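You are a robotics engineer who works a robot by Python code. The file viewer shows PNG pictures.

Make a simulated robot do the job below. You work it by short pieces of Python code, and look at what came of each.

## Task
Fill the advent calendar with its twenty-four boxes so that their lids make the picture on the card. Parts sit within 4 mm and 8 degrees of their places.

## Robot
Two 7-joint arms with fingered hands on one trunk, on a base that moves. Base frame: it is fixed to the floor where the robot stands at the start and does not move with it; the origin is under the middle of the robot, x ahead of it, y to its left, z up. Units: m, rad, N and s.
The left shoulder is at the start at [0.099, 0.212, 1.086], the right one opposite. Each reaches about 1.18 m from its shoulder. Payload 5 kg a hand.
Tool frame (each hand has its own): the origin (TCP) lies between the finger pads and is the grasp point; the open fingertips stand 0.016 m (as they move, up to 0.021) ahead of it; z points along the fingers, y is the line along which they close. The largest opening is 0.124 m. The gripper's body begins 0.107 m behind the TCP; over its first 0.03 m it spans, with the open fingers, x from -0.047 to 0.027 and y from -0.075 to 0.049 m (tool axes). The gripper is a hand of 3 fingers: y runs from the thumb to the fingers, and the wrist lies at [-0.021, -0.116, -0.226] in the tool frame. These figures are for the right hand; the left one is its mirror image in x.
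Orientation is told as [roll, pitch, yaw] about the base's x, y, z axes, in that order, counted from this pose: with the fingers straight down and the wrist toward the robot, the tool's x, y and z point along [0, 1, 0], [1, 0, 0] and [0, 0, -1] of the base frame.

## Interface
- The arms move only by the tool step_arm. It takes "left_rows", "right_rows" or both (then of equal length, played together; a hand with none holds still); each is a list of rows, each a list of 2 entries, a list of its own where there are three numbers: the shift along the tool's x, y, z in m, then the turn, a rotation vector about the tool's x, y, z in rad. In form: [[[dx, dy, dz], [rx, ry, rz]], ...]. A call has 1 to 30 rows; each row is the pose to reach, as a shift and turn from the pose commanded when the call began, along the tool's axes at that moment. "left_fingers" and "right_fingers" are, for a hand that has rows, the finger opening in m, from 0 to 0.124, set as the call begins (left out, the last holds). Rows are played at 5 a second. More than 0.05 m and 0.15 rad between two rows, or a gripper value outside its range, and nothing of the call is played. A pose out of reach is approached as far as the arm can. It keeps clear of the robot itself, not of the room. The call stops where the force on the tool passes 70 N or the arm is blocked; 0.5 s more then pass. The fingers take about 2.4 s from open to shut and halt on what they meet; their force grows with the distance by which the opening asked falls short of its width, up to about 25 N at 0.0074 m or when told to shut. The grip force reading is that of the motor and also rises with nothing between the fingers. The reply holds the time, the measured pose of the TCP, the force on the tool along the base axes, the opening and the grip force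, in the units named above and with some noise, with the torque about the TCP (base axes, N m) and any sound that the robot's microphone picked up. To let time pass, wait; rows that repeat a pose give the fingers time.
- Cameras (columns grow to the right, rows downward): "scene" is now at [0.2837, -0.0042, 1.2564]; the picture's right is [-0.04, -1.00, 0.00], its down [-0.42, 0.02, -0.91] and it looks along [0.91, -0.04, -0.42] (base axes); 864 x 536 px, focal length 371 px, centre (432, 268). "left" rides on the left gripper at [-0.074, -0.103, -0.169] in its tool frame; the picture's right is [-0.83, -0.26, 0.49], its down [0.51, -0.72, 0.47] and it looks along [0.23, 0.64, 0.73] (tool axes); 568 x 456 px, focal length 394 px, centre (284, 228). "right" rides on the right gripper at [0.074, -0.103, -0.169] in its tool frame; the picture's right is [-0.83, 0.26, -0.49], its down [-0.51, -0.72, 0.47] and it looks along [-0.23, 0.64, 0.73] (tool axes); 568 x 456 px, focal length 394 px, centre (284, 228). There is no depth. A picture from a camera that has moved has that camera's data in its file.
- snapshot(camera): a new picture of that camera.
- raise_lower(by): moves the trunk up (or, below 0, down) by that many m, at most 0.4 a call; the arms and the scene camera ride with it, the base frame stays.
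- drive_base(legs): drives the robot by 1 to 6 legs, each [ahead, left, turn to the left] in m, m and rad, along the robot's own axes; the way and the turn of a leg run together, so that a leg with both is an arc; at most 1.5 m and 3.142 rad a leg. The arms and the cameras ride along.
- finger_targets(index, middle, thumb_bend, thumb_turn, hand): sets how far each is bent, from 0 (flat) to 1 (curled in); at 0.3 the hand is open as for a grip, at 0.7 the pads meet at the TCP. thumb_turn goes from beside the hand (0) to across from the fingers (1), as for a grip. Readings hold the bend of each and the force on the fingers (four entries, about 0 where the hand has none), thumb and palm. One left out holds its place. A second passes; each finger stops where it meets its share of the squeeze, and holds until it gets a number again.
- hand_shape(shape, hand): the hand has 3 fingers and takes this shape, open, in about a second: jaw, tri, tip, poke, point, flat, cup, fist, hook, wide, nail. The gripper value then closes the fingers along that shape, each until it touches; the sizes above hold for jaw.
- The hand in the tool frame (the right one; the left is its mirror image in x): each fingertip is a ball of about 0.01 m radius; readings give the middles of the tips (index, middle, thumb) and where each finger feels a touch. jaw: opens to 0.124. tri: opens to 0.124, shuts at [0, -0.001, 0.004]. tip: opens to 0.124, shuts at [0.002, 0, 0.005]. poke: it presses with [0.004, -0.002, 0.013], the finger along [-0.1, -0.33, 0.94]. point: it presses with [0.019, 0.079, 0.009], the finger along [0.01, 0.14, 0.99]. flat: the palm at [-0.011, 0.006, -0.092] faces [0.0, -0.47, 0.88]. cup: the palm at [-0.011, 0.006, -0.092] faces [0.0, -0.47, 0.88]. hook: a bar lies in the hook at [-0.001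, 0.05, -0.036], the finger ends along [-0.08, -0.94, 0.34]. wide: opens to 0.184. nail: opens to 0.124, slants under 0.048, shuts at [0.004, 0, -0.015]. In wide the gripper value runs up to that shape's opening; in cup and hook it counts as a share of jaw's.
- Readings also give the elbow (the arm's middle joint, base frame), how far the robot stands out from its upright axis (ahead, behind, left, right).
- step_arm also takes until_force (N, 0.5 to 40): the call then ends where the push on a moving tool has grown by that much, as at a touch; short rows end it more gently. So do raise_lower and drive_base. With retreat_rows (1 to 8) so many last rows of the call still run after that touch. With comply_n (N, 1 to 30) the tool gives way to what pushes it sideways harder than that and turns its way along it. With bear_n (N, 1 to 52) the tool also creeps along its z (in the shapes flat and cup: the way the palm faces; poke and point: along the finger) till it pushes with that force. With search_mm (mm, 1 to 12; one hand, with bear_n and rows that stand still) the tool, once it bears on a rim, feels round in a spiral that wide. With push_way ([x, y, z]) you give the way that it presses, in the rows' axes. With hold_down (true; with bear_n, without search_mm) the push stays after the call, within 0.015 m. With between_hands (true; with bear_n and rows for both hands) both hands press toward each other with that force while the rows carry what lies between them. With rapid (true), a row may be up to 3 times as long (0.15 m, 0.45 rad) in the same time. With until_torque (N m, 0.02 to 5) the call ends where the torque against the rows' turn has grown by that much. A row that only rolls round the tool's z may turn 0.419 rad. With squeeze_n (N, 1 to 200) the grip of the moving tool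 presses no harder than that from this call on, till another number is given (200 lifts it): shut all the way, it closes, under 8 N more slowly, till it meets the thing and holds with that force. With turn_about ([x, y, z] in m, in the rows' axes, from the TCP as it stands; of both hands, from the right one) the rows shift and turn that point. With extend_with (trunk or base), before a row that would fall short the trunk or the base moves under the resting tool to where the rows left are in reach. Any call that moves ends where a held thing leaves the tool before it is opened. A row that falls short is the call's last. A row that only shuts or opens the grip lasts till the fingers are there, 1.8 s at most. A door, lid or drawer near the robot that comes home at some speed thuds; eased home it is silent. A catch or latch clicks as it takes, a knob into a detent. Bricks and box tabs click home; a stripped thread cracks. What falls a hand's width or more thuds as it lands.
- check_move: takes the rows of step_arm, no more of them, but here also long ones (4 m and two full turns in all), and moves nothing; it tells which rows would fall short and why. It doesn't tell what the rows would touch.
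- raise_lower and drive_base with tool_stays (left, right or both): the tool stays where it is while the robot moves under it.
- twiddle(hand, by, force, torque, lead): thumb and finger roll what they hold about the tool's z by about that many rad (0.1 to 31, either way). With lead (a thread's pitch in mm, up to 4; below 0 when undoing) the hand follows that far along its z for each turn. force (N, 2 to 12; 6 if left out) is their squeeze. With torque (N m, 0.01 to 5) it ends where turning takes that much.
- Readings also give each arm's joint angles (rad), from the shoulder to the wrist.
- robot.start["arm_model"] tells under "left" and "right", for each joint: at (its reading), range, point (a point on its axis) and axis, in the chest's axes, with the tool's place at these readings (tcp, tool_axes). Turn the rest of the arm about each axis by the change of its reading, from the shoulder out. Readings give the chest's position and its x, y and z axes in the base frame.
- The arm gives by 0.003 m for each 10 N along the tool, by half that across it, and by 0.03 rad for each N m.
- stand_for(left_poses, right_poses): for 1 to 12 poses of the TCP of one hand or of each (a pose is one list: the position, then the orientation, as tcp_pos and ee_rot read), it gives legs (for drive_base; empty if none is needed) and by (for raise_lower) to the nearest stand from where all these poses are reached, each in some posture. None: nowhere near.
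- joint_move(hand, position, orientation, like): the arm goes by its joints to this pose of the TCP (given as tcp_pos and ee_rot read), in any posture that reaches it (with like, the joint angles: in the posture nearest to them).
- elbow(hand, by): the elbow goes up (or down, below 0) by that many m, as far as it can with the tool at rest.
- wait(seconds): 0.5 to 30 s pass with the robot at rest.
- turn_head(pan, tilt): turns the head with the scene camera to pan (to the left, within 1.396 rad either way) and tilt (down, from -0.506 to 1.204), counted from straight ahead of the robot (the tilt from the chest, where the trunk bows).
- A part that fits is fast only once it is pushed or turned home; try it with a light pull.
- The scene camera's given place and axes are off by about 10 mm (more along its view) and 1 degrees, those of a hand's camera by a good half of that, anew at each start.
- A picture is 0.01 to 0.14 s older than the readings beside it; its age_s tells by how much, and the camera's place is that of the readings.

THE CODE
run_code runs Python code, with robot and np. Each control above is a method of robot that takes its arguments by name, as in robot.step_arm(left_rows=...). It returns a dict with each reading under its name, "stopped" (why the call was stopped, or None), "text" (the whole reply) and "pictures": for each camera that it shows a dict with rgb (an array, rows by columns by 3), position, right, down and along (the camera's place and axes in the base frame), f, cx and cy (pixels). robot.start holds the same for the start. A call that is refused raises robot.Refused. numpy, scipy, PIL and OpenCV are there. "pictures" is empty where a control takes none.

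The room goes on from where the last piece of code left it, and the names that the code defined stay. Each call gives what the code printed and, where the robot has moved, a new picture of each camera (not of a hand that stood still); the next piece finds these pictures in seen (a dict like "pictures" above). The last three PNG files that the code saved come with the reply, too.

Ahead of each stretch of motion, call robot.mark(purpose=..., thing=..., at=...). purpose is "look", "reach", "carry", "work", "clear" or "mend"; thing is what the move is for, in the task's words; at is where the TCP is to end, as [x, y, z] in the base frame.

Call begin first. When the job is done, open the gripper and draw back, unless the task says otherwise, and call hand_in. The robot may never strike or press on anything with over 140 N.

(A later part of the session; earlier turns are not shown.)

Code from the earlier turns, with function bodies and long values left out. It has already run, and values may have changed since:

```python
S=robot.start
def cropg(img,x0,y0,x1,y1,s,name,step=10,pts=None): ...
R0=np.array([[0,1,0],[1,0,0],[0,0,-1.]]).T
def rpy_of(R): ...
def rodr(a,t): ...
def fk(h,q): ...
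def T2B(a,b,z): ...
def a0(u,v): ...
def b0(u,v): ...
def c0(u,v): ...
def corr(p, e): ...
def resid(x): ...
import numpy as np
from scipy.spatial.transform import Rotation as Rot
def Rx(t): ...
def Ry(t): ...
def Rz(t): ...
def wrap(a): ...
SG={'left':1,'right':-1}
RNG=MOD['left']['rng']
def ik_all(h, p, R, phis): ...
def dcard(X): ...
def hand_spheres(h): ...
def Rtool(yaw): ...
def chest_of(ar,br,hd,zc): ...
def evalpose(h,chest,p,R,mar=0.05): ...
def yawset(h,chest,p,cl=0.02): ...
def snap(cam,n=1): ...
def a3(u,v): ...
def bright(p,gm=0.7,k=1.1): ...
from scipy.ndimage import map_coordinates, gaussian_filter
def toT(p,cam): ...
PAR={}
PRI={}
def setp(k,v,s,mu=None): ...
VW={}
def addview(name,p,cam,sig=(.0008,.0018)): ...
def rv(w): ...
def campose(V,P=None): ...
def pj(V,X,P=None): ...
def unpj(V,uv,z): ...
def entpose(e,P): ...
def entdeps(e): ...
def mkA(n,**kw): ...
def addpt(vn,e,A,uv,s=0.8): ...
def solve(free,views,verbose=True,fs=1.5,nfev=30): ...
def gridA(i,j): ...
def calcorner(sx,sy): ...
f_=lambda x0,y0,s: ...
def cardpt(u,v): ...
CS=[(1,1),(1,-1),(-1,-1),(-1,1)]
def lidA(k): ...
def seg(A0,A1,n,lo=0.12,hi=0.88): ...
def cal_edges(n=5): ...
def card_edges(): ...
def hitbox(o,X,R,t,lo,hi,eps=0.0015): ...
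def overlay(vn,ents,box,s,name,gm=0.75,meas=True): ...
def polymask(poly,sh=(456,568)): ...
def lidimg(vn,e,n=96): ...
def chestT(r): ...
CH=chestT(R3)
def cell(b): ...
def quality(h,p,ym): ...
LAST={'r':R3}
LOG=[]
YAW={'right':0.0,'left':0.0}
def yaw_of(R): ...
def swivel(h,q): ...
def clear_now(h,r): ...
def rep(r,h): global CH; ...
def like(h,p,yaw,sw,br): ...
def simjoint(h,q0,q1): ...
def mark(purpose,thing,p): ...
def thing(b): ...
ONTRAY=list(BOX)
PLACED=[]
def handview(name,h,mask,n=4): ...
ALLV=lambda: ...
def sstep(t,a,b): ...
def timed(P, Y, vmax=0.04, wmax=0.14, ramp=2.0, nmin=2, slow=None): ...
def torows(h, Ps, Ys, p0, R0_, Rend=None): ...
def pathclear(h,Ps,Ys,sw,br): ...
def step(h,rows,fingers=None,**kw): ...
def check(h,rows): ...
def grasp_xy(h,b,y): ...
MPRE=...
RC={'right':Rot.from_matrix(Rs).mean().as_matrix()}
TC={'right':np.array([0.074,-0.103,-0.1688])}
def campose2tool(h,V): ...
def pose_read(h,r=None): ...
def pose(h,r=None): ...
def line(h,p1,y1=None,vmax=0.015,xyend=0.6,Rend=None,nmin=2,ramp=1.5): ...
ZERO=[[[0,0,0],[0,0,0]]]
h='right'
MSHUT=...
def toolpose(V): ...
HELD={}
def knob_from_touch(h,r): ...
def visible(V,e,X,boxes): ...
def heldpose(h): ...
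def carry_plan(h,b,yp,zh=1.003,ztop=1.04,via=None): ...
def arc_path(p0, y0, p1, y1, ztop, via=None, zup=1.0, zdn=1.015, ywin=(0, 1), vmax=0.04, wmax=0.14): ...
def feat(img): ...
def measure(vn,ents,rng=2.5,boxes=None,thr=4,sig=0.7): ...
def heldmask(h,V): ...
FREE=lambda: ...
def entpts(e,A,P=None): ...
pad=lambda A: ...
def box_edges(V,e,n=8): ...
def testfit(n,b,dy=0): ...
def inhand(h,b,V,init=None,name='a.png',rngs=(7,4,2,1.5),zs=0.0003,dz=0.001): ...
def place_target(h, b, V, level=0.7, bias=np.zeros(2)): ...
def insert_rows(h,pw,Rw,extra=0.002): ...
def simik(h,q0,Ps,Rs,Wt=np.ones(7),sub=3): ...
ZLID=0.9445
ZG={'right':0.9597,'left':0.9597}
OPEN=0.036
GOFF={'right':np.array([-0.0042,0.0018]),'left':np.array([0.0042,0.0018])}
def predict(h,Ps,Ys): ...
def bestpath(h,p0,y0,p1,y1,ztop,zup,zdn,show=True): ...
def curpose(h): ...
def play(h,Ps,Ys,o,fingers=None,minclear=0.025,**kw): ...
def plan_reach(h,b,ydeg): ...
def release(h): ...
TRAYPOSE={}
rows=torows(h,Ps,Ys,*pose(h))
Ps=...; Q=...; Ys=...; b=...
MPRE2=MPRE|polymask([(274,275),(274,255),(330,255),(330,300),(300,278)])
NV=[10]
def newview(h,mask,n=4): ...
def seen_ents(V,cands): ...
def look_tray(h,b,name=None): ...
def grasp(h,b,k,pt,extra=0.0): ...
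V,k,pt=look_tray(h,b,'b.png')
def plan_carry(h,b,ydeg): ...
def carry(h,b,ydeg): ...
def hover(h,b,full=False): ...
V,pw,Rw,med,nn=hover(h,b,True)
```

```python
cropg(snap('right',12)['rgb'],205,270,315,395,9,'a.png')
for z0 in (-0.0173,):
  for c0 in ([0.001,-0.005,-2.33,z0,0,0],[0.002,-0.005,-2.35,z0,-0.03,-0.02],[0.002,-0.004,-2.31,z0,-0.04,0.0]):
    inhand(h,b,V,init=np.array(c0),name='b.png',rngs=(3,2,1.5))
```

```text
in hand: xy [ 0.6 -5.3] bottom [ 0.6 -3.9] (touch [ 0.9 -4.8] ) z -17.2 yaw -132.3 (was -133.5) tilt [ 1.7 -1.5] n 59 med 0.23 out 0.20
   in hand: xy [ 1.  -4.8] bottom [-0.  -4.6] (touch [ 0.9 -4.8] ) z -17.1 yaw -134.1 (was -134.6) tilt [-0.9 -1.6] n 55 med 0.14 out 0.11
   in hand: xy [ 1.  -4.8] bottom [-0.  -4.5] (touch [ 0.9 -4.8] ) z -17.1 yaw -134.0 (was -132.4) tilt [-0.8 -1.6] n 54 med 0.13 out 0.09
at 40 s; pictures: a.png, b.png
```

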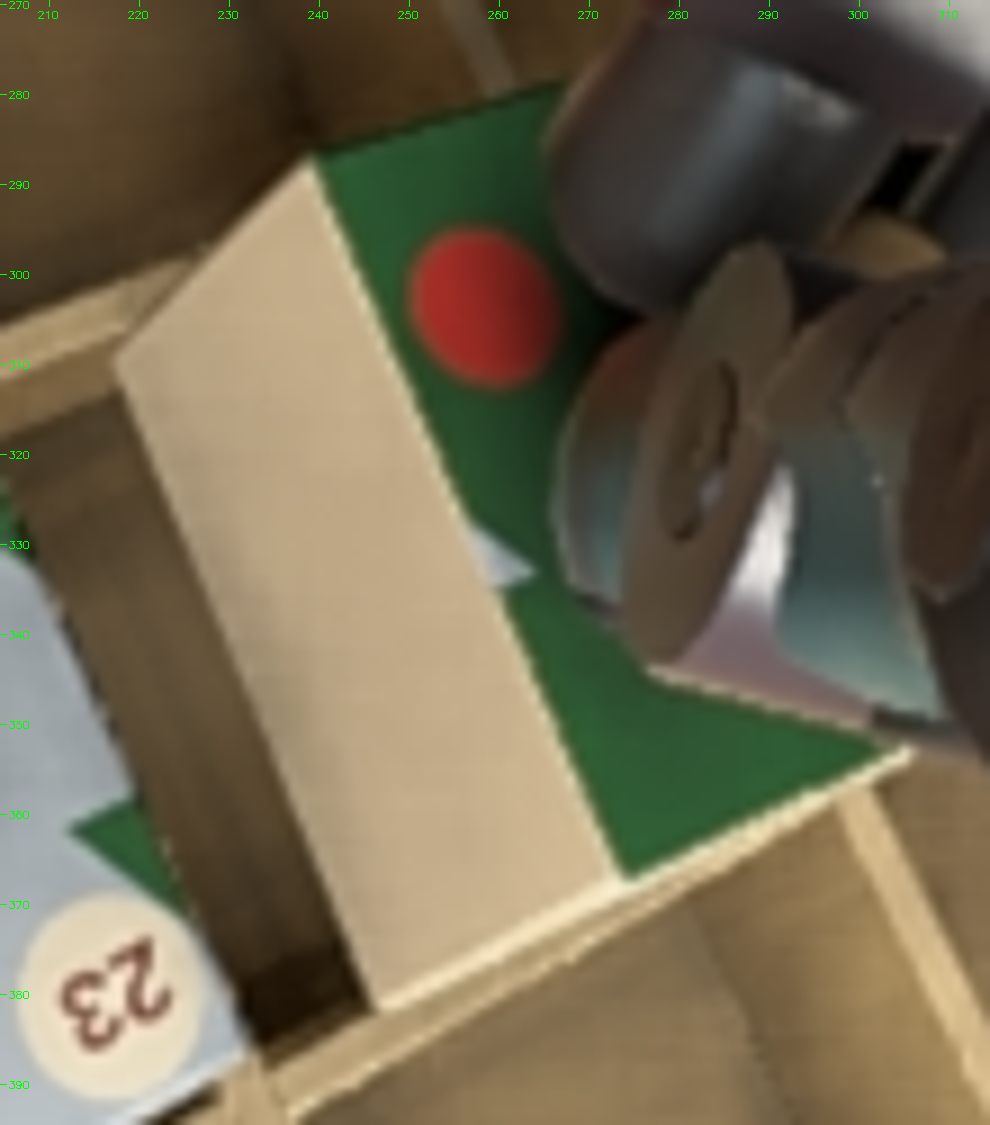

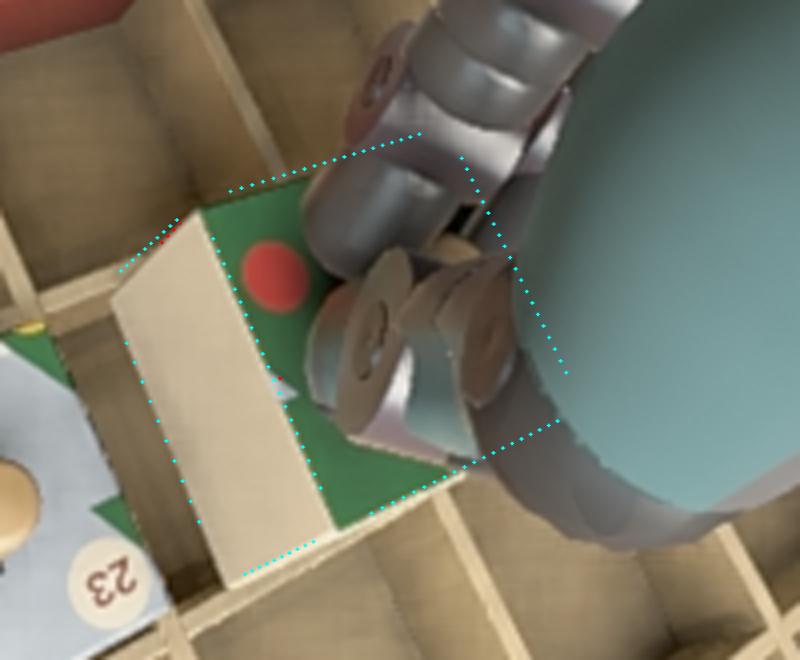

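```python
def hview(h,V):
    W_=dict(cam=h,o=R0@TC[h],M=R0@RC[h],f=V['f'],cx=V['cx'],cy=V['cy'],img=V['img'],meas=[],pts=[],name='H',mask=V['mask'],boxes=[],hand=True);VW['H']=W_;setp('v_H',[0]*6,1e-6);return W_
z9=f_(205,270,9);W_=hview(h,V);setp('held',[.001,-.005,-2.35,-.0173,0,0],[.002,.002,.1,.002,.05,.05])
cs=np.array([pj(W_,entpts('held',lidA(k))) for k in range(4)]);kL=np.linalg.norm(cs-z9(312,157),axis=1).argmin();kN=np.linalg.norm(cs-z9(626,880),axis=1).argmin();dn=mkA(4,z={1:-1})
for A,uv in [(lidA(kL),(312,155)),(lidA(kL)+dn,(112,357)),(lidA(kN)+dn,(380,1010)),(lidA(kN),(626,882))]: addpt('H','held',A,z9(*uv),0.4)
d=(kL-kN)%4;d=1 if d==1 else -1
for k,k2,uv in [(kL,(kL+d)%4,(555,85)),(kN,(kN-d)%4,(890,745))]:
    tg=cs[k2]-cs[k];n=np.array([-tg[1],tg[0]])/np.linalg.norm(tg);t=np.dot(np.array(z9(*uv))-cs[k],tg)/tg.dot(tg)
    W_['meas'].append(('held',(lidA(k)*(1-t)+lidA(k2)*t)[None],np.array([z9(*uv)]),n[None],np.array([0.4])))
for zs in (0.002,0.0003):
    PRI['held'][1][3]=zs;SD_=solve(['held'],['H'],fs=5);c=PAR['held'];R_,t_,s_=entpose('held',PAR)
    print((c*[1e3,1e3,57.3,1e3,57.3,57.3]).round(1),'bottom',((t_-R_[:,2]*s_[1])*1e3).round(1),[(pj(W_,entpts(e,A))-uv).round(1).tolist() for e,A,uv,s in W_['pts']])
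del VW['H']
cropg(VW['r12']['img'].astype(np.uint8),205,270,315,395,9,'a.png')
cropg(VW['r8']['img'].astype(np.uint8),205,270,315,395,9,'b.png')
```

```text
it 3 n 10 median|r| px 0.19 out>1px 0.00
[   2.1   -6.4 -134.5  -20.5   -2.3   -1.2] bottom [  0.6  -6.9 -56. ] [[-0.2, 0.2], [-0.1, -0.4], [0.1, 0.2], [0.0, -0.3]]
it 4 n 10 median|r| px 0.47 out>1px 0.10
[   0.8   -5.5 -134.6  -17.7   -2.5   -0.6] bottom [ -0.5  -6.3 -53.2] [[-0.5, -0.5], [-0.1, -0.7], [0.4, 0.7], [0.1, 0.1]]
at 40 s; pictures: a.png, b.png
```

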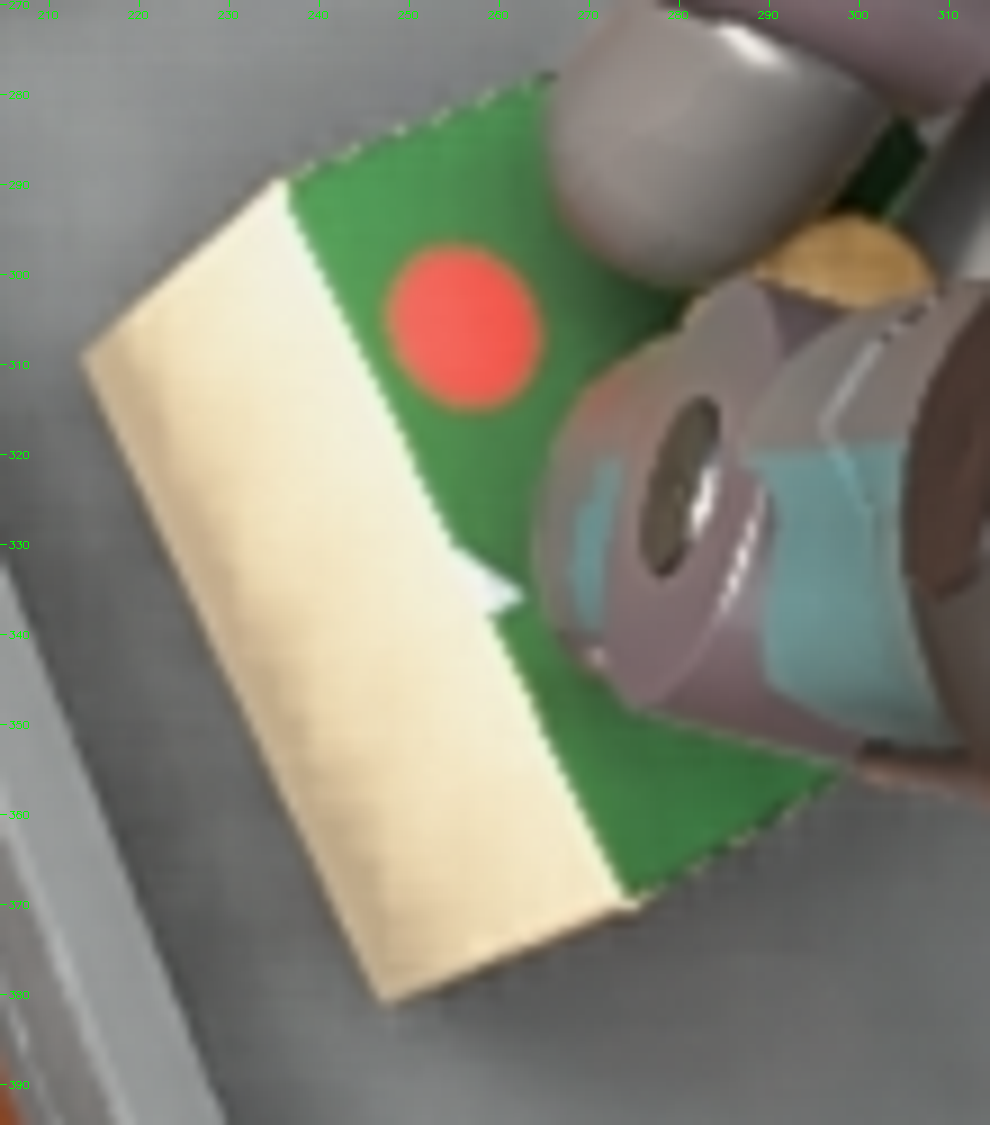

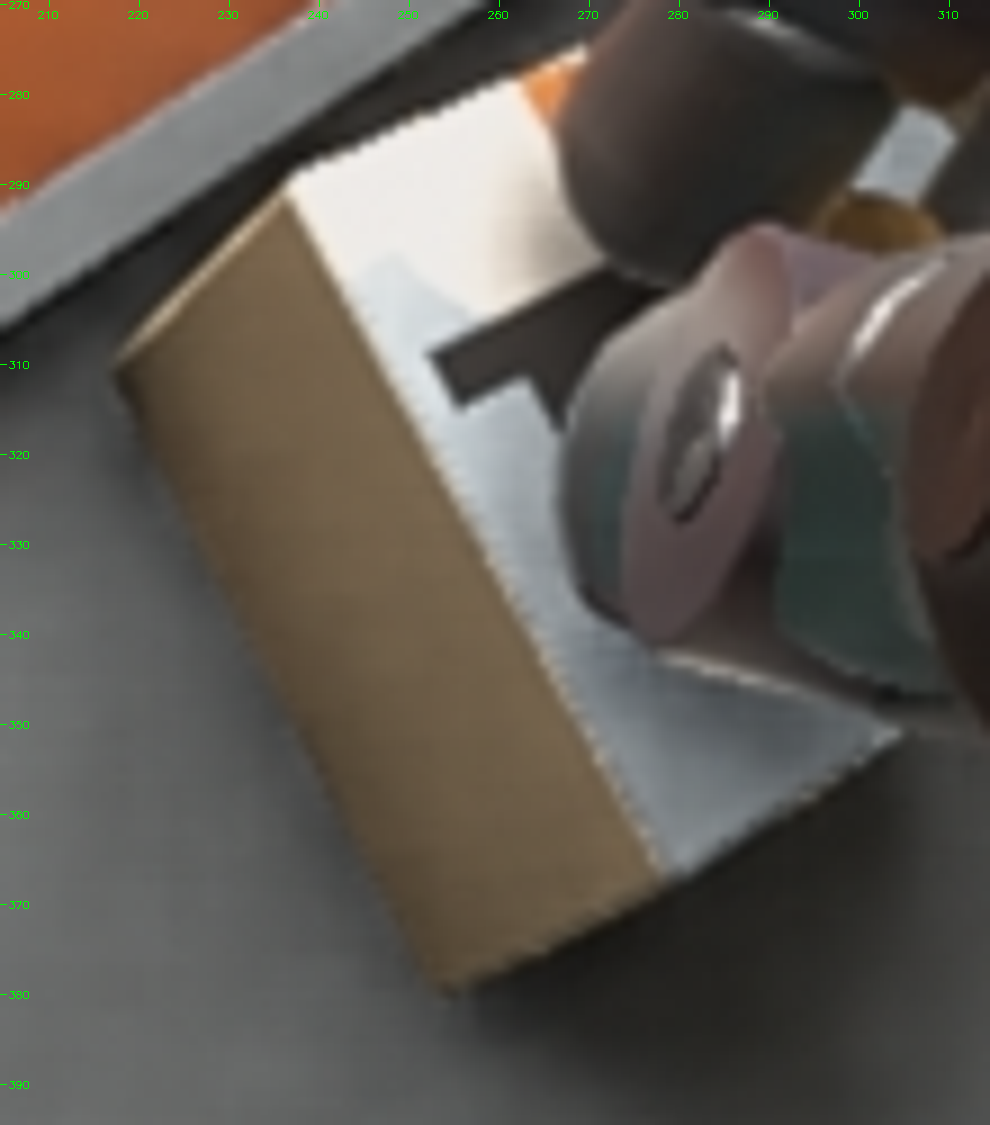

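```python
HELD[h]['c']=np.array([0.0007,-0.00545,np.radians(-134.8),-0.0175,np.radians(-2.8),np.radians(-0.9)])
ZLID=0.9445
def insert(h,b,V):
    pw,Rw=place_target(h,b,V);mark('carry',thing(b),pw)
    r=step(h,insert_rows(h,pw,Rw,extra=0.0015),until_force=3);p,R=pose(h);print('   target',pw,'off',((p-pw)*1e3).round(1))
    V2=newview(h,MSHUT,3);n=V2['name'];V2['mask2']=heldmask(h,V2)
    for rng in (4,2,1.5): measure(n,['cal'],rng=rng);solve(['v_'+n],[n],verbose=False,nfev=4,fs=1.5)
    pt,Rt_=toolpose(V2);Rb,tb=heldpose(h);d=(pt+Rt_@tb)-np.r_[cell(b),ZLID];print('   lid vs cell mm',(d*1e3).round(1),'shift',(PAR['v_'+n][:3]*1e3).round(1))
    x0=190 if h=='right' else 178;cropg(V2['img'].astype(np.uint8),x0,235,x0+200,400,4,'c.png')
    return d[2]<0.004
_rep=rep
def rep(r,h):
    global CH
    LAST['r']=r;LOG.append({k:v for k,v in r.items() if k!='pictures'});CH=chestT(r)
    p,R=pose(h,r);YAW[h]+=float(wrap(yaw_of(R)-YAW[h]));c=clear_now(h,r)
    print('t%.1f'%r['clock'],h,'stop:',(r['stopped'] or '-')[:75],'p',p,'yaw %.1f tilt'%np.degrees(YAW[h]),np.degrees(R[:2,2]).round(2),'F',r[h+'_ft_force'],'w',r[h+'_grip_width'],'g',r[h+'_grasp_force'])
    print('   q',r[h+'_joint angles'],'swivel %.0f'%swivel(h,r[h+'_joint angles']),'clear hand %.0f arm %.0f'%(c[0]*1e3,c[1]*1e3),'chest z %.3f'%CH[0][2],{k:v for k,v in r.items() if k not in S and k!='pictures' and 'joints allow' not in k and 'mean force' not in k and 'stopped in' not in k})
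print(insert(h,b,V))
```

```text
t42.4 right stop: stopped in row 7 (right hand): the force on the tool changed by as much as  p [1.1716 0.763  0.9876] yaw -225.9 tilt [-1.92  0.72] F [0.1, -0.6, 1.2] w 0.0012 g 10.1
   q [1.744, 0.607, -1.93, 1.351, -0.787, 1.337, 1.328] swivel 107 clear hand 149 arm 126 chest z 1.371 {'right_touch': [[0.0017, 0.0021, 0.0053], [-0.0096, 0.0054, 0.0042], [-0.0018, -0.0048, 0.0033]]}
   target [1.1726 0.7625 0.9626] off [-1.1  0.4 25. ]
   lid vs cell mm [-1.7 -0.3 26.1] shift [-0.3 -1.2  0.5]
False
at 42 s; pictures: scene, right, c.png
```

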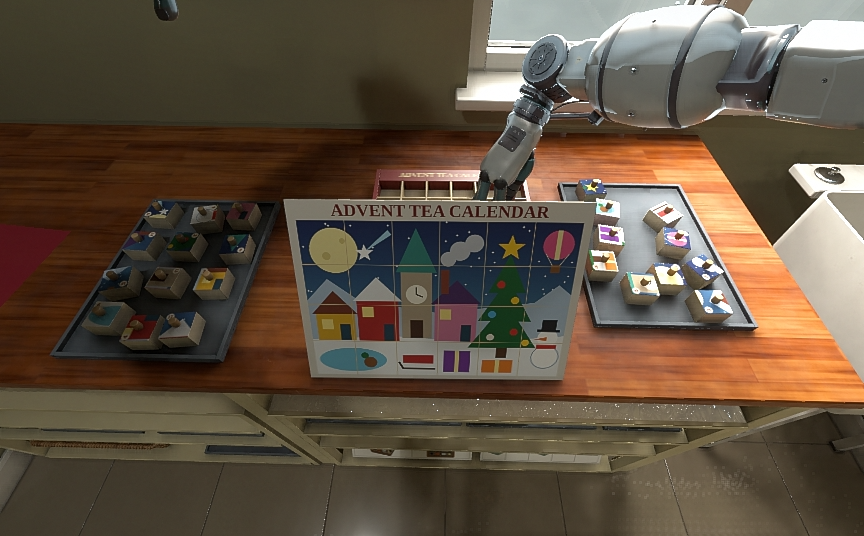

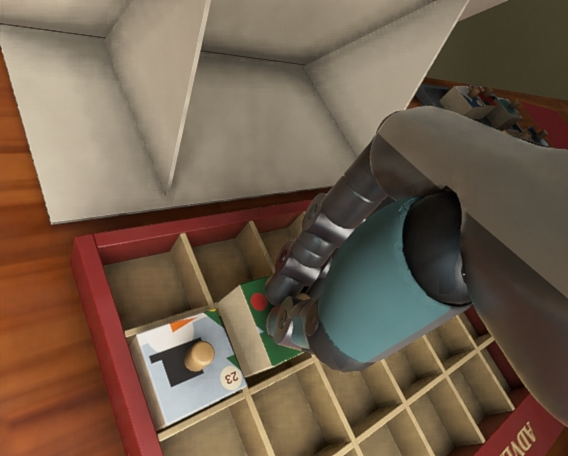

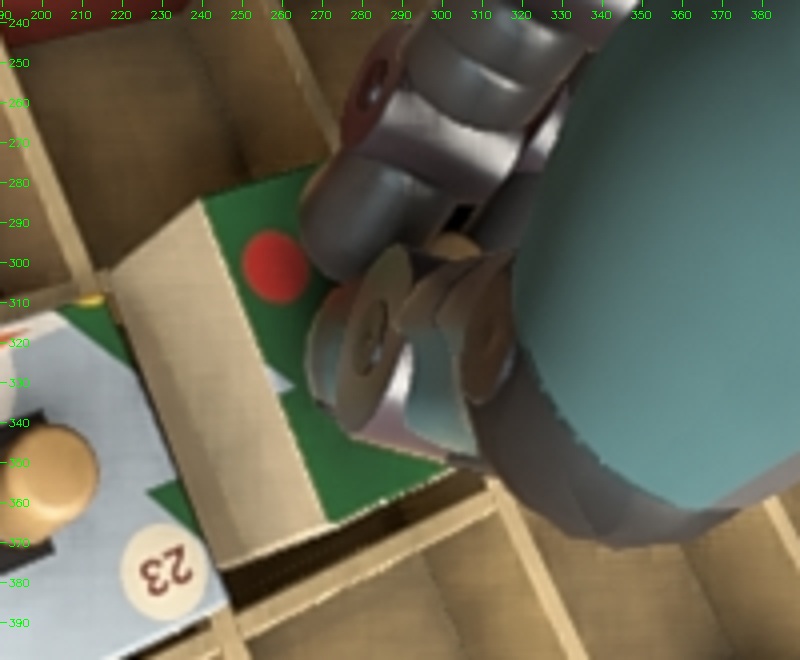

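```python
def inhand_search(h,b,V,name='a.png',spread=1.0,ntry=14):
    # several starts; keep the pose whose edges lie best on the picture
    W_=hview(h,V);kn=knob_from_touch(h,LAST['r']);kn=GOFF[h] if kn is None else kn;c0=HELD[h]['c'].copy();z0=HELD[h]['z0'];rs=np.random.RandomState(0);res=[]
    W_['mask2']=V.get('occl')
    for k in range(ntry):
        init=c0+(0 if k==0 else spread)*rs.randn(6)*[.0007,.0007,.04,0,.035,.035];init[3]=z0
        setp('held',init,[.0012,.0012,.15,.0005,.06,.06],[kn[1],kn[0],c0[2],z0,0,0])
        try:
            for rng in (5,3,1.5):
                measure('H',['held'],rng=rng,sig=1.0);solve(['held'],['H'],verbose=False,nfev=5,fs=1 if rng<3 else 2.5)
        except Exception: continue
        A,D=box_edges(W_,'held');X=entpts('held',A);uv=pj(W_,X);tg=pj(W_,entpts('held',A+0.01*D))-uv;tg/=np.linalg.norm(tg,axis=1)[:,None]+1e-12;n=np.stack([-tg[:,1],tg[:,0]],1)
        ii=uv.round().astype(int);ok=visible(W_,'held',X,[])&~W_['mask'][ii[:,1],ii[:,0]]
        if W_['mask2'] is not None: ok&=~W_['mask2'][ii[:,1],ii[:,0]]
        smp=lambda P_:np.stack([map_coordinates(W_['ft'][...,c],[P_[:,1],P_[:,0]],order=1) for c in range(4)],-1)
        G=np.linalg.norm(smp(uv+0.9*n)-smp(uv-0.9*n),axis=1)[ok];mu,sg=PRI['held']
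        res.append((np.mean(G/(G+20))-0.004*np.sum(((PAR['held']-mu)/sg)**2),PAR['held'].copy()))
    res.sort(key=lambda x:-x[0]);top=[x for x in res if x[0]>res[0][0]-0.012];c=np.mean([x[1] for x in top],0)
    def bot(c): return (np.array([c[0],c[1],c[3]])-(Rz(c[2])@Ry(c[4])@Rx(c[5]))[:,2]*PAR['bs'][1])[:2]
    PAR['held']=c.copy();measure('H',['held'],rng=1.5,sig=1.0);e,A,uv,n,s=W_['meas'][0];rr=((pj(W_,entpts(e,A))-uv)*n).sum(1)
    HELD[h]['c']=c;sp=np.ptp([bot(x[1]) for x in top],axis=0).max()
    print('   in hand: xy',(c[:2]*1e3).round(1),'bottom',(bot(c)*1e3).round(1),'(touch',(kn[::-1]*1e3).round(1),') z %.1f yaw %.1f (was %.1f) tilt'%(c[3]*1e3,np.degrees(c[2]),np.degrees(c0[2])),np.degrees(c[4:]).round(1),'score %.2f agree %d/%d spread %.1f'%(res[0][0],len(top),len(res),sp*1e3),'n',len(rr),'med %.2f out %.2f'%(np.median(np.abs(rr)),np.mean(np.abs(rr)>1)))
    x0=200 if h=='right' else 238;overlay('H',['held'],(x0,255,x0+130,400),6,name);del VW['H']
    return len(top)>=3 and sp<0.0007 and np.mean(np.abs(rr)>1)<0.15 and np.median(np.abs(rr))<0.4
def calview(h,n=5,name='b.png'):
    V=newview(h,MSHUT,n);nm_=V['name'];V['mask2']=heldmask(h,V);V['bottom']=False
    for rng in (5,3,2,1.5):
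        measure(nm_,['cal'],rng=rng);solve(['v_'+nm_],[nm_],verbose=False,nfev=5,fs=2 if rng>2 else 1)
    e=[m for m in V['meas'] if m[0]=='cal'][0];rr=((pj(V,entpts('cal',e[1]))-e[2])*e[3]).sum(1)
    V['ok']=len(rr)>50 and np.median(np.abs(rr))<0.35
    print('   view',nm_,'shift',(PAR['v_'+nm_][:3]*1e3).round(1),np.degrees(PAR['v_'+nm_][3:]).round(2),'n',len(rr),'med %.2f out %.2f'%(np.median(np.abs(rr)),np.mean(np.abs(rr)>1)))
    if name: overlay(nm_,['cal'],(100,150,500,456) if h=='right' else (68,150,468,456),3,name)
    return V
def boxstate(h,b,V):
    pt,Rt_=toolpose(V);Rb,tb=heldpose(h);Rw=Rt_@Rb;s=PAR['bs'];Rc=Rz(PAR['cal'][2])
    C=np.array([[x*s[0],y*s[0],-s[1]] for x,y in CS])@Rw.T+pt+Rt_@tb;L=(C-np.r_[cell(b),PAR['cal'][3]])@Rc
    half=PAR['cals'][0]/2-PAR['cals'][1];gap=half-np.abs(L[:,:2]).max()
    print('   bottom vs cell',(L.mean(0)*1e3).round(1),'lowest %.1f'%(L[:,2].min()*1e3),'yaw %.1f'%np.degrees(np.arctan2(Rw[1,0],Rw[0,0])-PAR['cal'][2]),'tilt',np.degrees(Rw[:2,2]).round(1),'least gap %.1f'%(gap*1e3))
    return L,gap
p0,R0_=pose(h);mark('mend',thing(b),p0+[0.002,0,0.015])
rows=[[(R0_.T@np.array([0.002*u*u,0,0.015*u])).tolist(),[0,0,0]] for u in (0.3,0.75,1)]
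r=step(h,rows)
V=calview(h,6);print(inhand_search(h,b,V,spread=1.5));boxstate(h,b,V);
```

```text
t43.4 right stop: - p [1.1736 0.7632 1.0023] yaw -225.9 tilt [-1.9   0.67] F [0.2, -0.3, -0.7] w 0.0011 g 10.1
   q [1.759, 0.609, -1.923, 1.354, -0.782, 1.351, 1.339] swivel 106 clear hand 145 arm 133 chest z 1.371 {'right_touch': [[0.0016, 0.0023, 0.004], [-0.0096, 0.0052, 0.0041], [-0.0019, -0.005, 0.0036]]}
   view r15 shift [-0.2 -0.7  1.2] [ 0.04 -0.05 -0.  ] n 195 med 0.13 out 0.01
   in hand: xy [ 0.6 -5.2] bottom [-0.1 -4.4] (touch [ 0.9 -4.5] ) z -16.8 yaw -134.6 (was -134.8) tilt [-0.  -1.7] score 0.72 agree 7/14 spread 0.0 n 64 med 0.17 out 0.02
True
   bottom vs cell [-0.8 -0.5 15.2] lowest 14.1 yaw -0.1 tilt [1.9 0.9] least gap 0.9
at 43 s; pictures: scene, right, b.png, a.png
```

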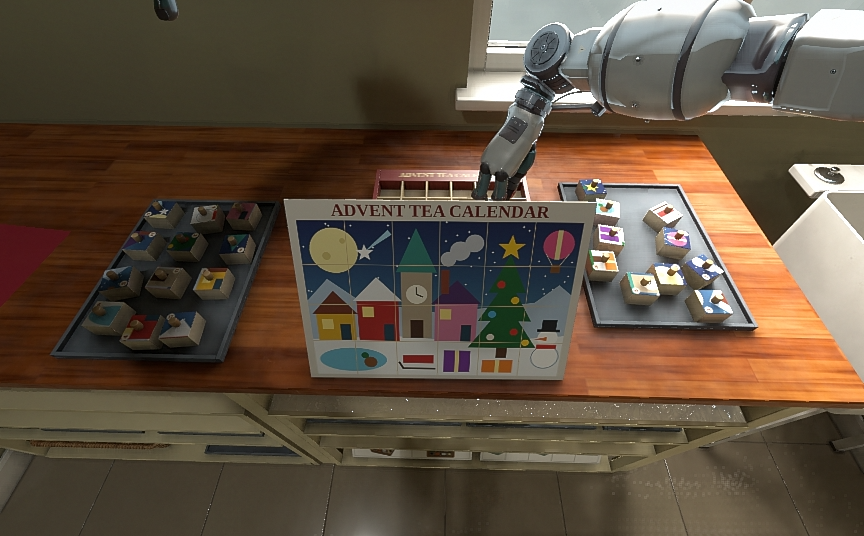

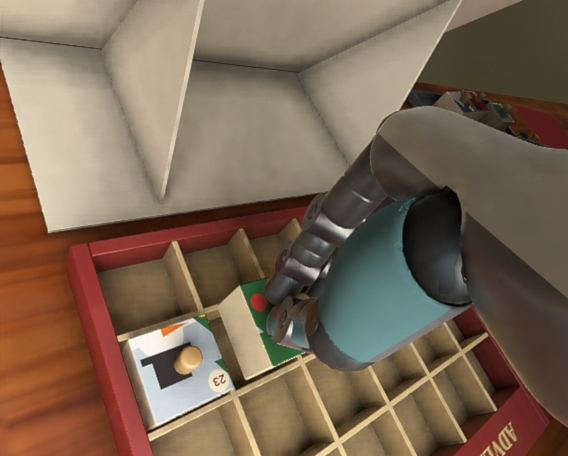

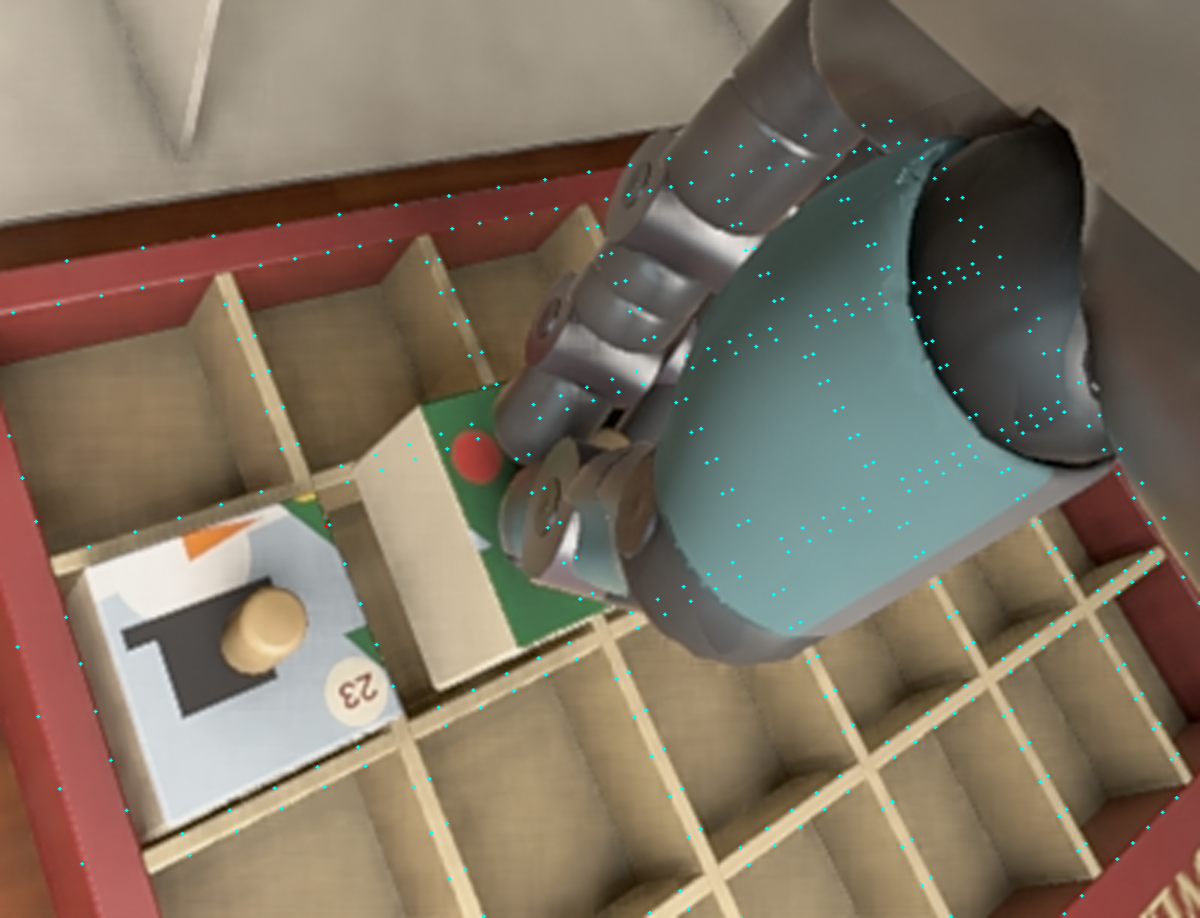

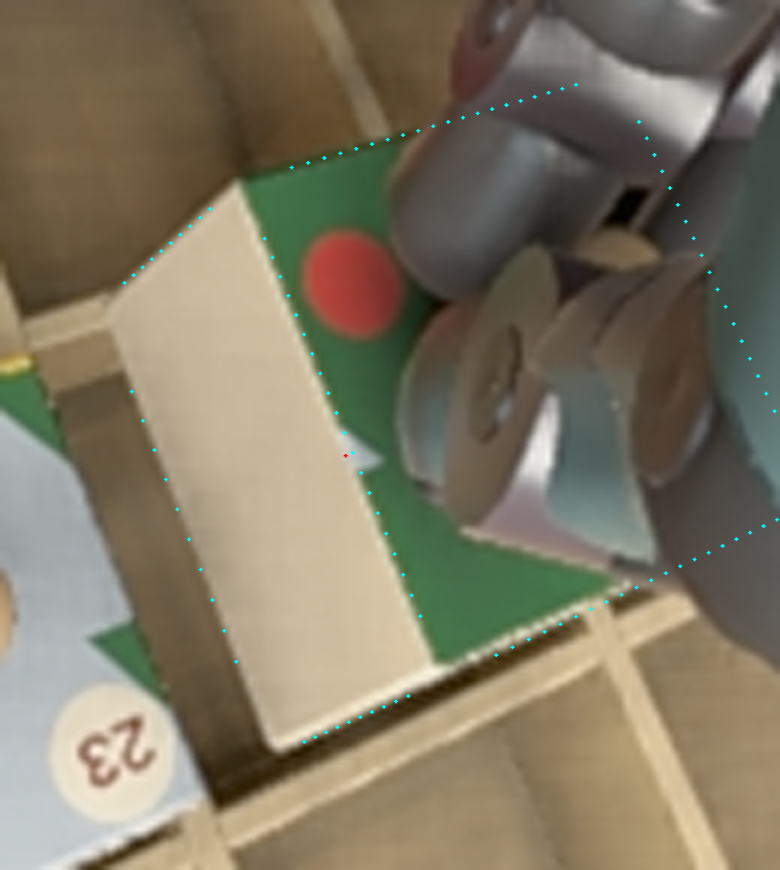

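```python
def to_rim(h,b,V,above=0.003,purpose='carry'):
    pw,Rw=place_target(h,b,V,level=0.85);p0,R0_=pose(h);Rb,tb=heldpose(h);s=PAR['bs'];n=PAR['v_'+V['name']]
    C=np.array([[x*s[0],y*s[0],-s[1]] for x,y in CS])@Rb.T+tb;low=(C@Rw.T)[:,2].min()
    p1=np.r_[pw[:2],PAR['cal'][3]+PAR['cals'][6]+above-low-n[2]];w=Rot.from_matrix(R0_.T@Rw).as_rotvec();d=p1-p0
    k=3 if (d[2]<-0.006 or np.linalg.norm(w)>0.1) else 1
    us=[(0.55,0.25),(0.95,0.7),(1,1)] if k==3 else [(1,1)]
    rows=[[(R0_.T@np.r_[d[:2]*u,d[2]*v]).round(5).tolist(),(w*u).round(5).tolist()] for u,v in us]
    print('   move',(d*1e3).round(1),'turn',np.degrees(w).round(1));mark(purpose,thing(b),pw);return step(h,rows)
def go_in(h,b,V):
    pw,Rw=place_target(h,b,V,level=0.85);p0,R0_=pose(h);d=pw-p0;D=-d[2]+0.0015
    tail=np.array([0.003,0.002,0.0012,0.001]);head=np.array([0.001,0.002,0.003]);m=D-tail.sum()-head.sum();k=int(np.ceil(m/0.005))
    dz=np.cumsum(np.r_[head,np.full(k,m/k),tail])
    rows=[[(R0_.T@np.r_[d[:2],-z]).round(5).tolist(),[0,0,0]] for z in dz]
    mark('carry',thing(b),pw);r=step(h,rows,until_force=3)
    V2=calview(h,3,None);pt,Rt_=toolpose(V2);Rb,tb=heldpose(h);e=(pt+Rt_@tb)-np.r_[cell(b),ZLID];print('   shift asked',(d[:2]*1e3).round(1),'lid vs cell mm',(e*1e3).round(1))
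    x0=190 if h=='right' else 178;cropg(V2['img'].astype(np.uint8),x0,235,x0+200,400,4,'c.png')
    return e[2]<0.004
def settle(h,b,V):
    for i in range(3):
        to_rim(h,b,V);V=calview(h,4,None);L,gap=boxstate(h,b,V)
        assert V['ok']
        if gap>0.0006 or (gap>0.0001 and L[:,2].min()>0.002): return go_in(h,b,V)
    return False
print(settle(h,b,V))
```

```text
move [ -0.9  -0.2 -11.8] turn [ 0.8 -1.8 -0.2]
t44.3 right stop: - p [1.1734 0.7621 0.99  ] yaw -225.4 tilt [0.13 1.59] F [0.5, -0.6, -0.1] w 0.0007 g 10.1
   q [1.747, 0.627, -1.922, 1.377, -0.805, 1.311, 1.314] swivel 106 clear hand 146 arm 128 chest z 1.371 {'right_touch': [[0.0019, 0.0019, 0.0053], [-0.0094, 0.0052, 0.0052], [-0.0016, -0.0053, 0.0042]]}
   view r16 shift [-0.8 -0.4  0.7] [ 0.03 -0.04  0.  ] n 188 med 0.12 out 0.00
   bottom vs cell [ 0.2 -0.5  2.6] lowest 2.5 yaw 0.4 tilt [-0.2  0. ] least gap 1.1
t46.7 right stop: - p [1.1722 0.7625 0.9618] yaw -225.4 tilt [0.2  1.53] F [0.5, -0.7, 1.3] w 0.0005 g 10.4
   q [1.709, 0.611, -1.925, 1.353, -0.817, 1.292, 1.292] swivel 106 clear hand 148 arm 114 chest z 1.372 {'right_touch': [[0.0023, 0.0016, 0.0052], [-0.0098, 0.0055, 0.0044], [-0.0011, -0.006, 0.0049]]}
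   view r17 shift [0.8 0.2 0.7] [ 0.01 -0.01 -0.01] n 167 med 0.13 out 0.00
   shift asked [-0.   0.6] lid vs cell mm [0.4 0.6 1.4]
True
at 47 s; pictures: scene, right, c.png
```

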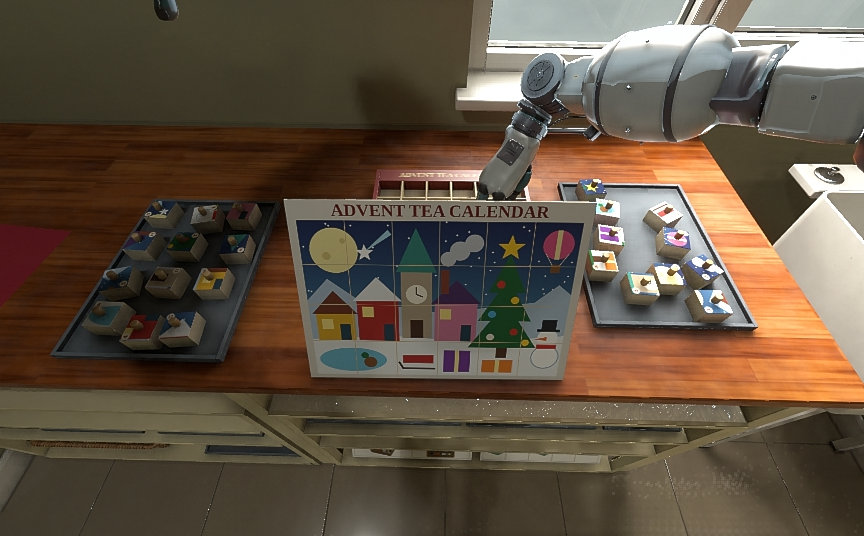

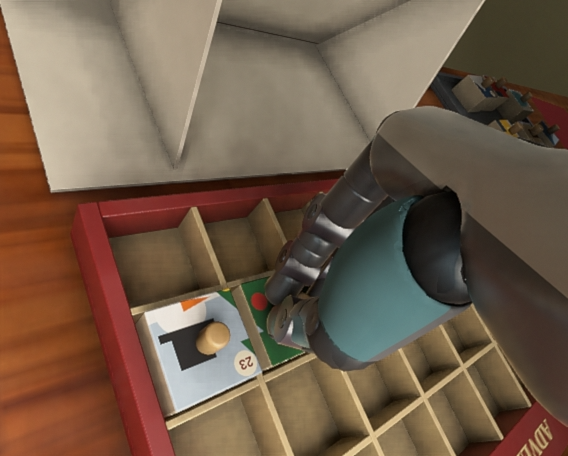

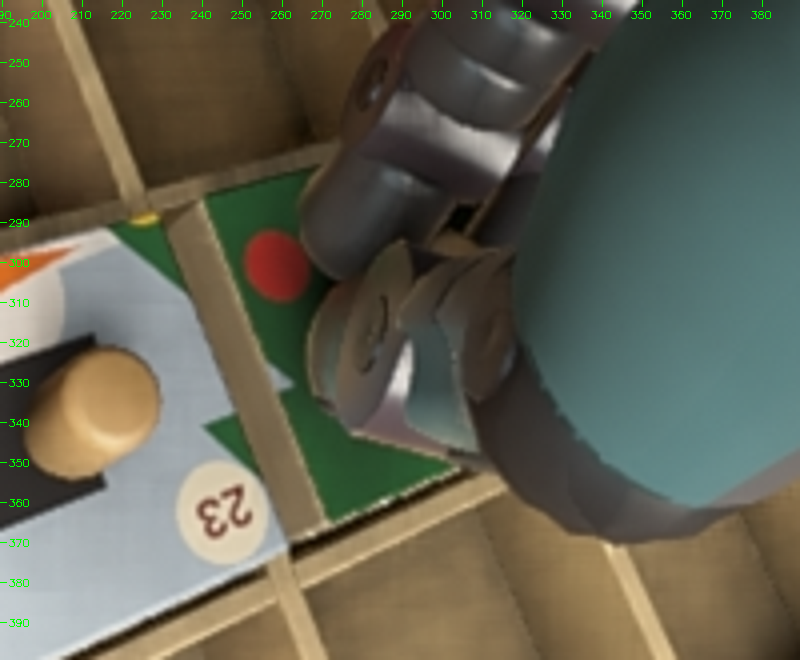

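```python
ZLID=0.9452
def plan_reach(h,b,ydeg):
    p0,R0_,y0=curpose(h);y1=np.radians(ydeg);p1=np.r_[grasp_xy(h,b,y1),ZG[h]+0.002]
    return bestpath(h,p0,y0,p1,y1,1.015,0.98,0.987)
def grasp(h,b,k,pt,extra=0.0):
    d=np.r_[k[:2]-GOFF[h],-(ZG[h]-pt[2])-extra];assert np.abs(d).max()<0.008,d
    rows=[[(d*u).round(5).tolist(),[0,0,0]] for u in (0.8,1,1,1,1,1,1)]
    mark('reach',thing(b),np.r_[grasp_xy(h,b,YAW[h]),ZG[h]]);r=step(h,rows,0.0,squeeze_n=10);print('   fingers',r[h+'_finger forces'])
    T=r.get(h+'_touch');ff=r[h+'_finger forces']
    ok=T is not None and all(t is not None and 0.0<t[2]<0.009 for t in T) and min(ff[0],ff[1],ff[4])>0.8
    V=newview(h,MSHUT);n=V['name'];ents=[e for e in seen_ents(V,ONTRAY) if e!=b]
    PAR['v_'+n][:]=0;pt2,Rt_=toolpose(V)
    kn=knob_from_touch(h,r);kn=GOFF[h] if kn is None else kn
    z0=PAR['bz'][0]-0.5*(pt2[2]+ZG[h])+0.0015
    HELD[h]=dict(b=b,c=np.array([kn[1],kn[0],float(wrap(PAR[b][2]-yaw_of(Rt_)))+0.06*SG[h],z0,0,0]),z0=z0)
    inhand_search(h,b,V,name='d.png',ntry=8);return ok
def fetch(h,b,ypick,yplace,rel=True):
    Ps,Ys,o,Q,jm=plan_reach(h,b,ypick);assert o[:,:2].min()>0.025 and len(Ps)<=30 and check(h,torows(h,Ps,Ys,*pose(h)))
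    if rel: release(h)
    mark('reach',thing(b),Ps[-1]);r=play(h,Ps,Ys,o,OPEN);assert r['stopped'] is None
    V,k,pt=look_tray(h,b)
    assert grasp(h,b,k,pt,extra=0.0006 if r.get(h+'_touch') else 0),'grip not as expected'
    r=carry(h,b,yplace);assert r['stopped'] is None
    V=calview(h,6);ok=inhand_search(h,b,V);boxstate(h,b,V);print('fit ok',ok and V['ok'])
    return V,ok and V['ok']
b='b34';V,ok=fetch(h,b,-158,-239)
```

```text
plan: rows 13 bow 0.00 ywin (0, 1) | clear hand 84 arm 107 | swivel 106..110 end 110 | margins [1.1  1.01 0.5  1.06 1.57 0.23 1.67] err 0.0
   check: every row is in reach
t48.4 right stop: - p [1.1719 0.7633 0.9626] yaw -225.3 tilt [0.24 1.6 ] F [0.8, -0.3, 2.0] w 0.0406 g 0.0
   q [1.709, 0.613, -1.925, 1.354, -0.819, 1.29, 1.292] swivel 106 clear hand 148 arm 113 chest z 1.372 {'right_touch': [None, None, [0.0044, -0.0378, 0.0152]]}
   check: every row is in reach
t51.6 right stop: - p [1.0847 0.5571 0.9593] yaw -158.3 tilt [-0.14  0.02] F [0.2, -0.6, -0.3] w 0.0356 g 0.1
   q [1.801, 0.817, -2.056, 1.627, -1.299, 1.728, 0.38] swivel 109 clear hand 110 arm 106 chest z 1.371 {}
   view r18 shift [-0.2 -0.2 -0.6] knob in tool [-4.2  1.1] TCP over lid 18.4 med 0.28 out 0.08
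t53.5 right stop: - p [1.0873 0.5569 0.9594] yaw -158.1 tilt [-0.04 -0.01] F [1.0, -0.4, -0.3] w 0.002 g 6.8
   q [1.803, 0.815, -2.054, 1.625, -1.299, 1.73, 0.379] swivel 109 clear hand 112 arm 108 chest z 1.371 {'right_touch': [[0.0014, 0.0048, 0.0049], [-0.009, 0.0053, 0.0046], [-0.0016, -0.0048, 0.0039]]}
   fingers [1.3, 1.9, 0.1, 0.1, 2.7, 0.0]
   in hand: xy [ 1.2 -3.9] bottom [ 0.4 -2.9] (touch [ 1.3 -3.8] ) z -17.7 yaw -114.1 (was -119.3) tilt [ 0.9 -1.9] score 0.59 agree 6/8 spread 1.9 n 61 med 0.11 out 0.00
   place yaw -246
   plan: rows 16 bow 0.00 ywin (0, 1) | clear hand 47 arm 103 | swivel 105..109 end 106 | margins [1.08 1.19 0.51 1.28 1.57 0.2  1.27] err 0.0
   check: every row is in reach
t57.2 right stop: - p [1.1162 0.7635 1.0073] yaw -246.1 tilt [-0.04 -0.05] F [0.2, 0.7, -0.5] w 0.0017 g 10.2
   q [1.829, 0.782, -1.986, 1.677, -0.855, 1.011, 1.717] swivel 107 clear hand 47 arm 105 chest z 1.371 {'right_touch': [[0.0022, 0.0051, 0.0047], [-0.0092, 0.0072, 0.0047], [-0.0021, -0.0033, 0.0039]]}
   target [1.1168 0.7644 1.005 ] fingers [4.8, 7.0, 0.1, 0.0, 8.3, 0.1]
   view r20 shift [ 0.2  0.6 -0.4] [-0.03  0.06 -0.09] n 139 med 0.14 out 0.01
   in hand: xy [ 1.7 -3.3] bottom [ 0.5 -2.7] (touch [ 3.1 -3.9] ) z -17.6 yaw -121.3 (was -114.1) tilt [-0.3 -2.2] score 0.65 agree 6/14 spread 0.3 n 67 med 0.17 out 0.10
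   bottom vs cell [-1.3 -1.5 17.9] lowest 16.9 yaw -7.2 tilt [0.1 2.3] least gap -2.7
fit ok True
at 57 s; pictures: scene, right, d.png, b.png, a.png
```

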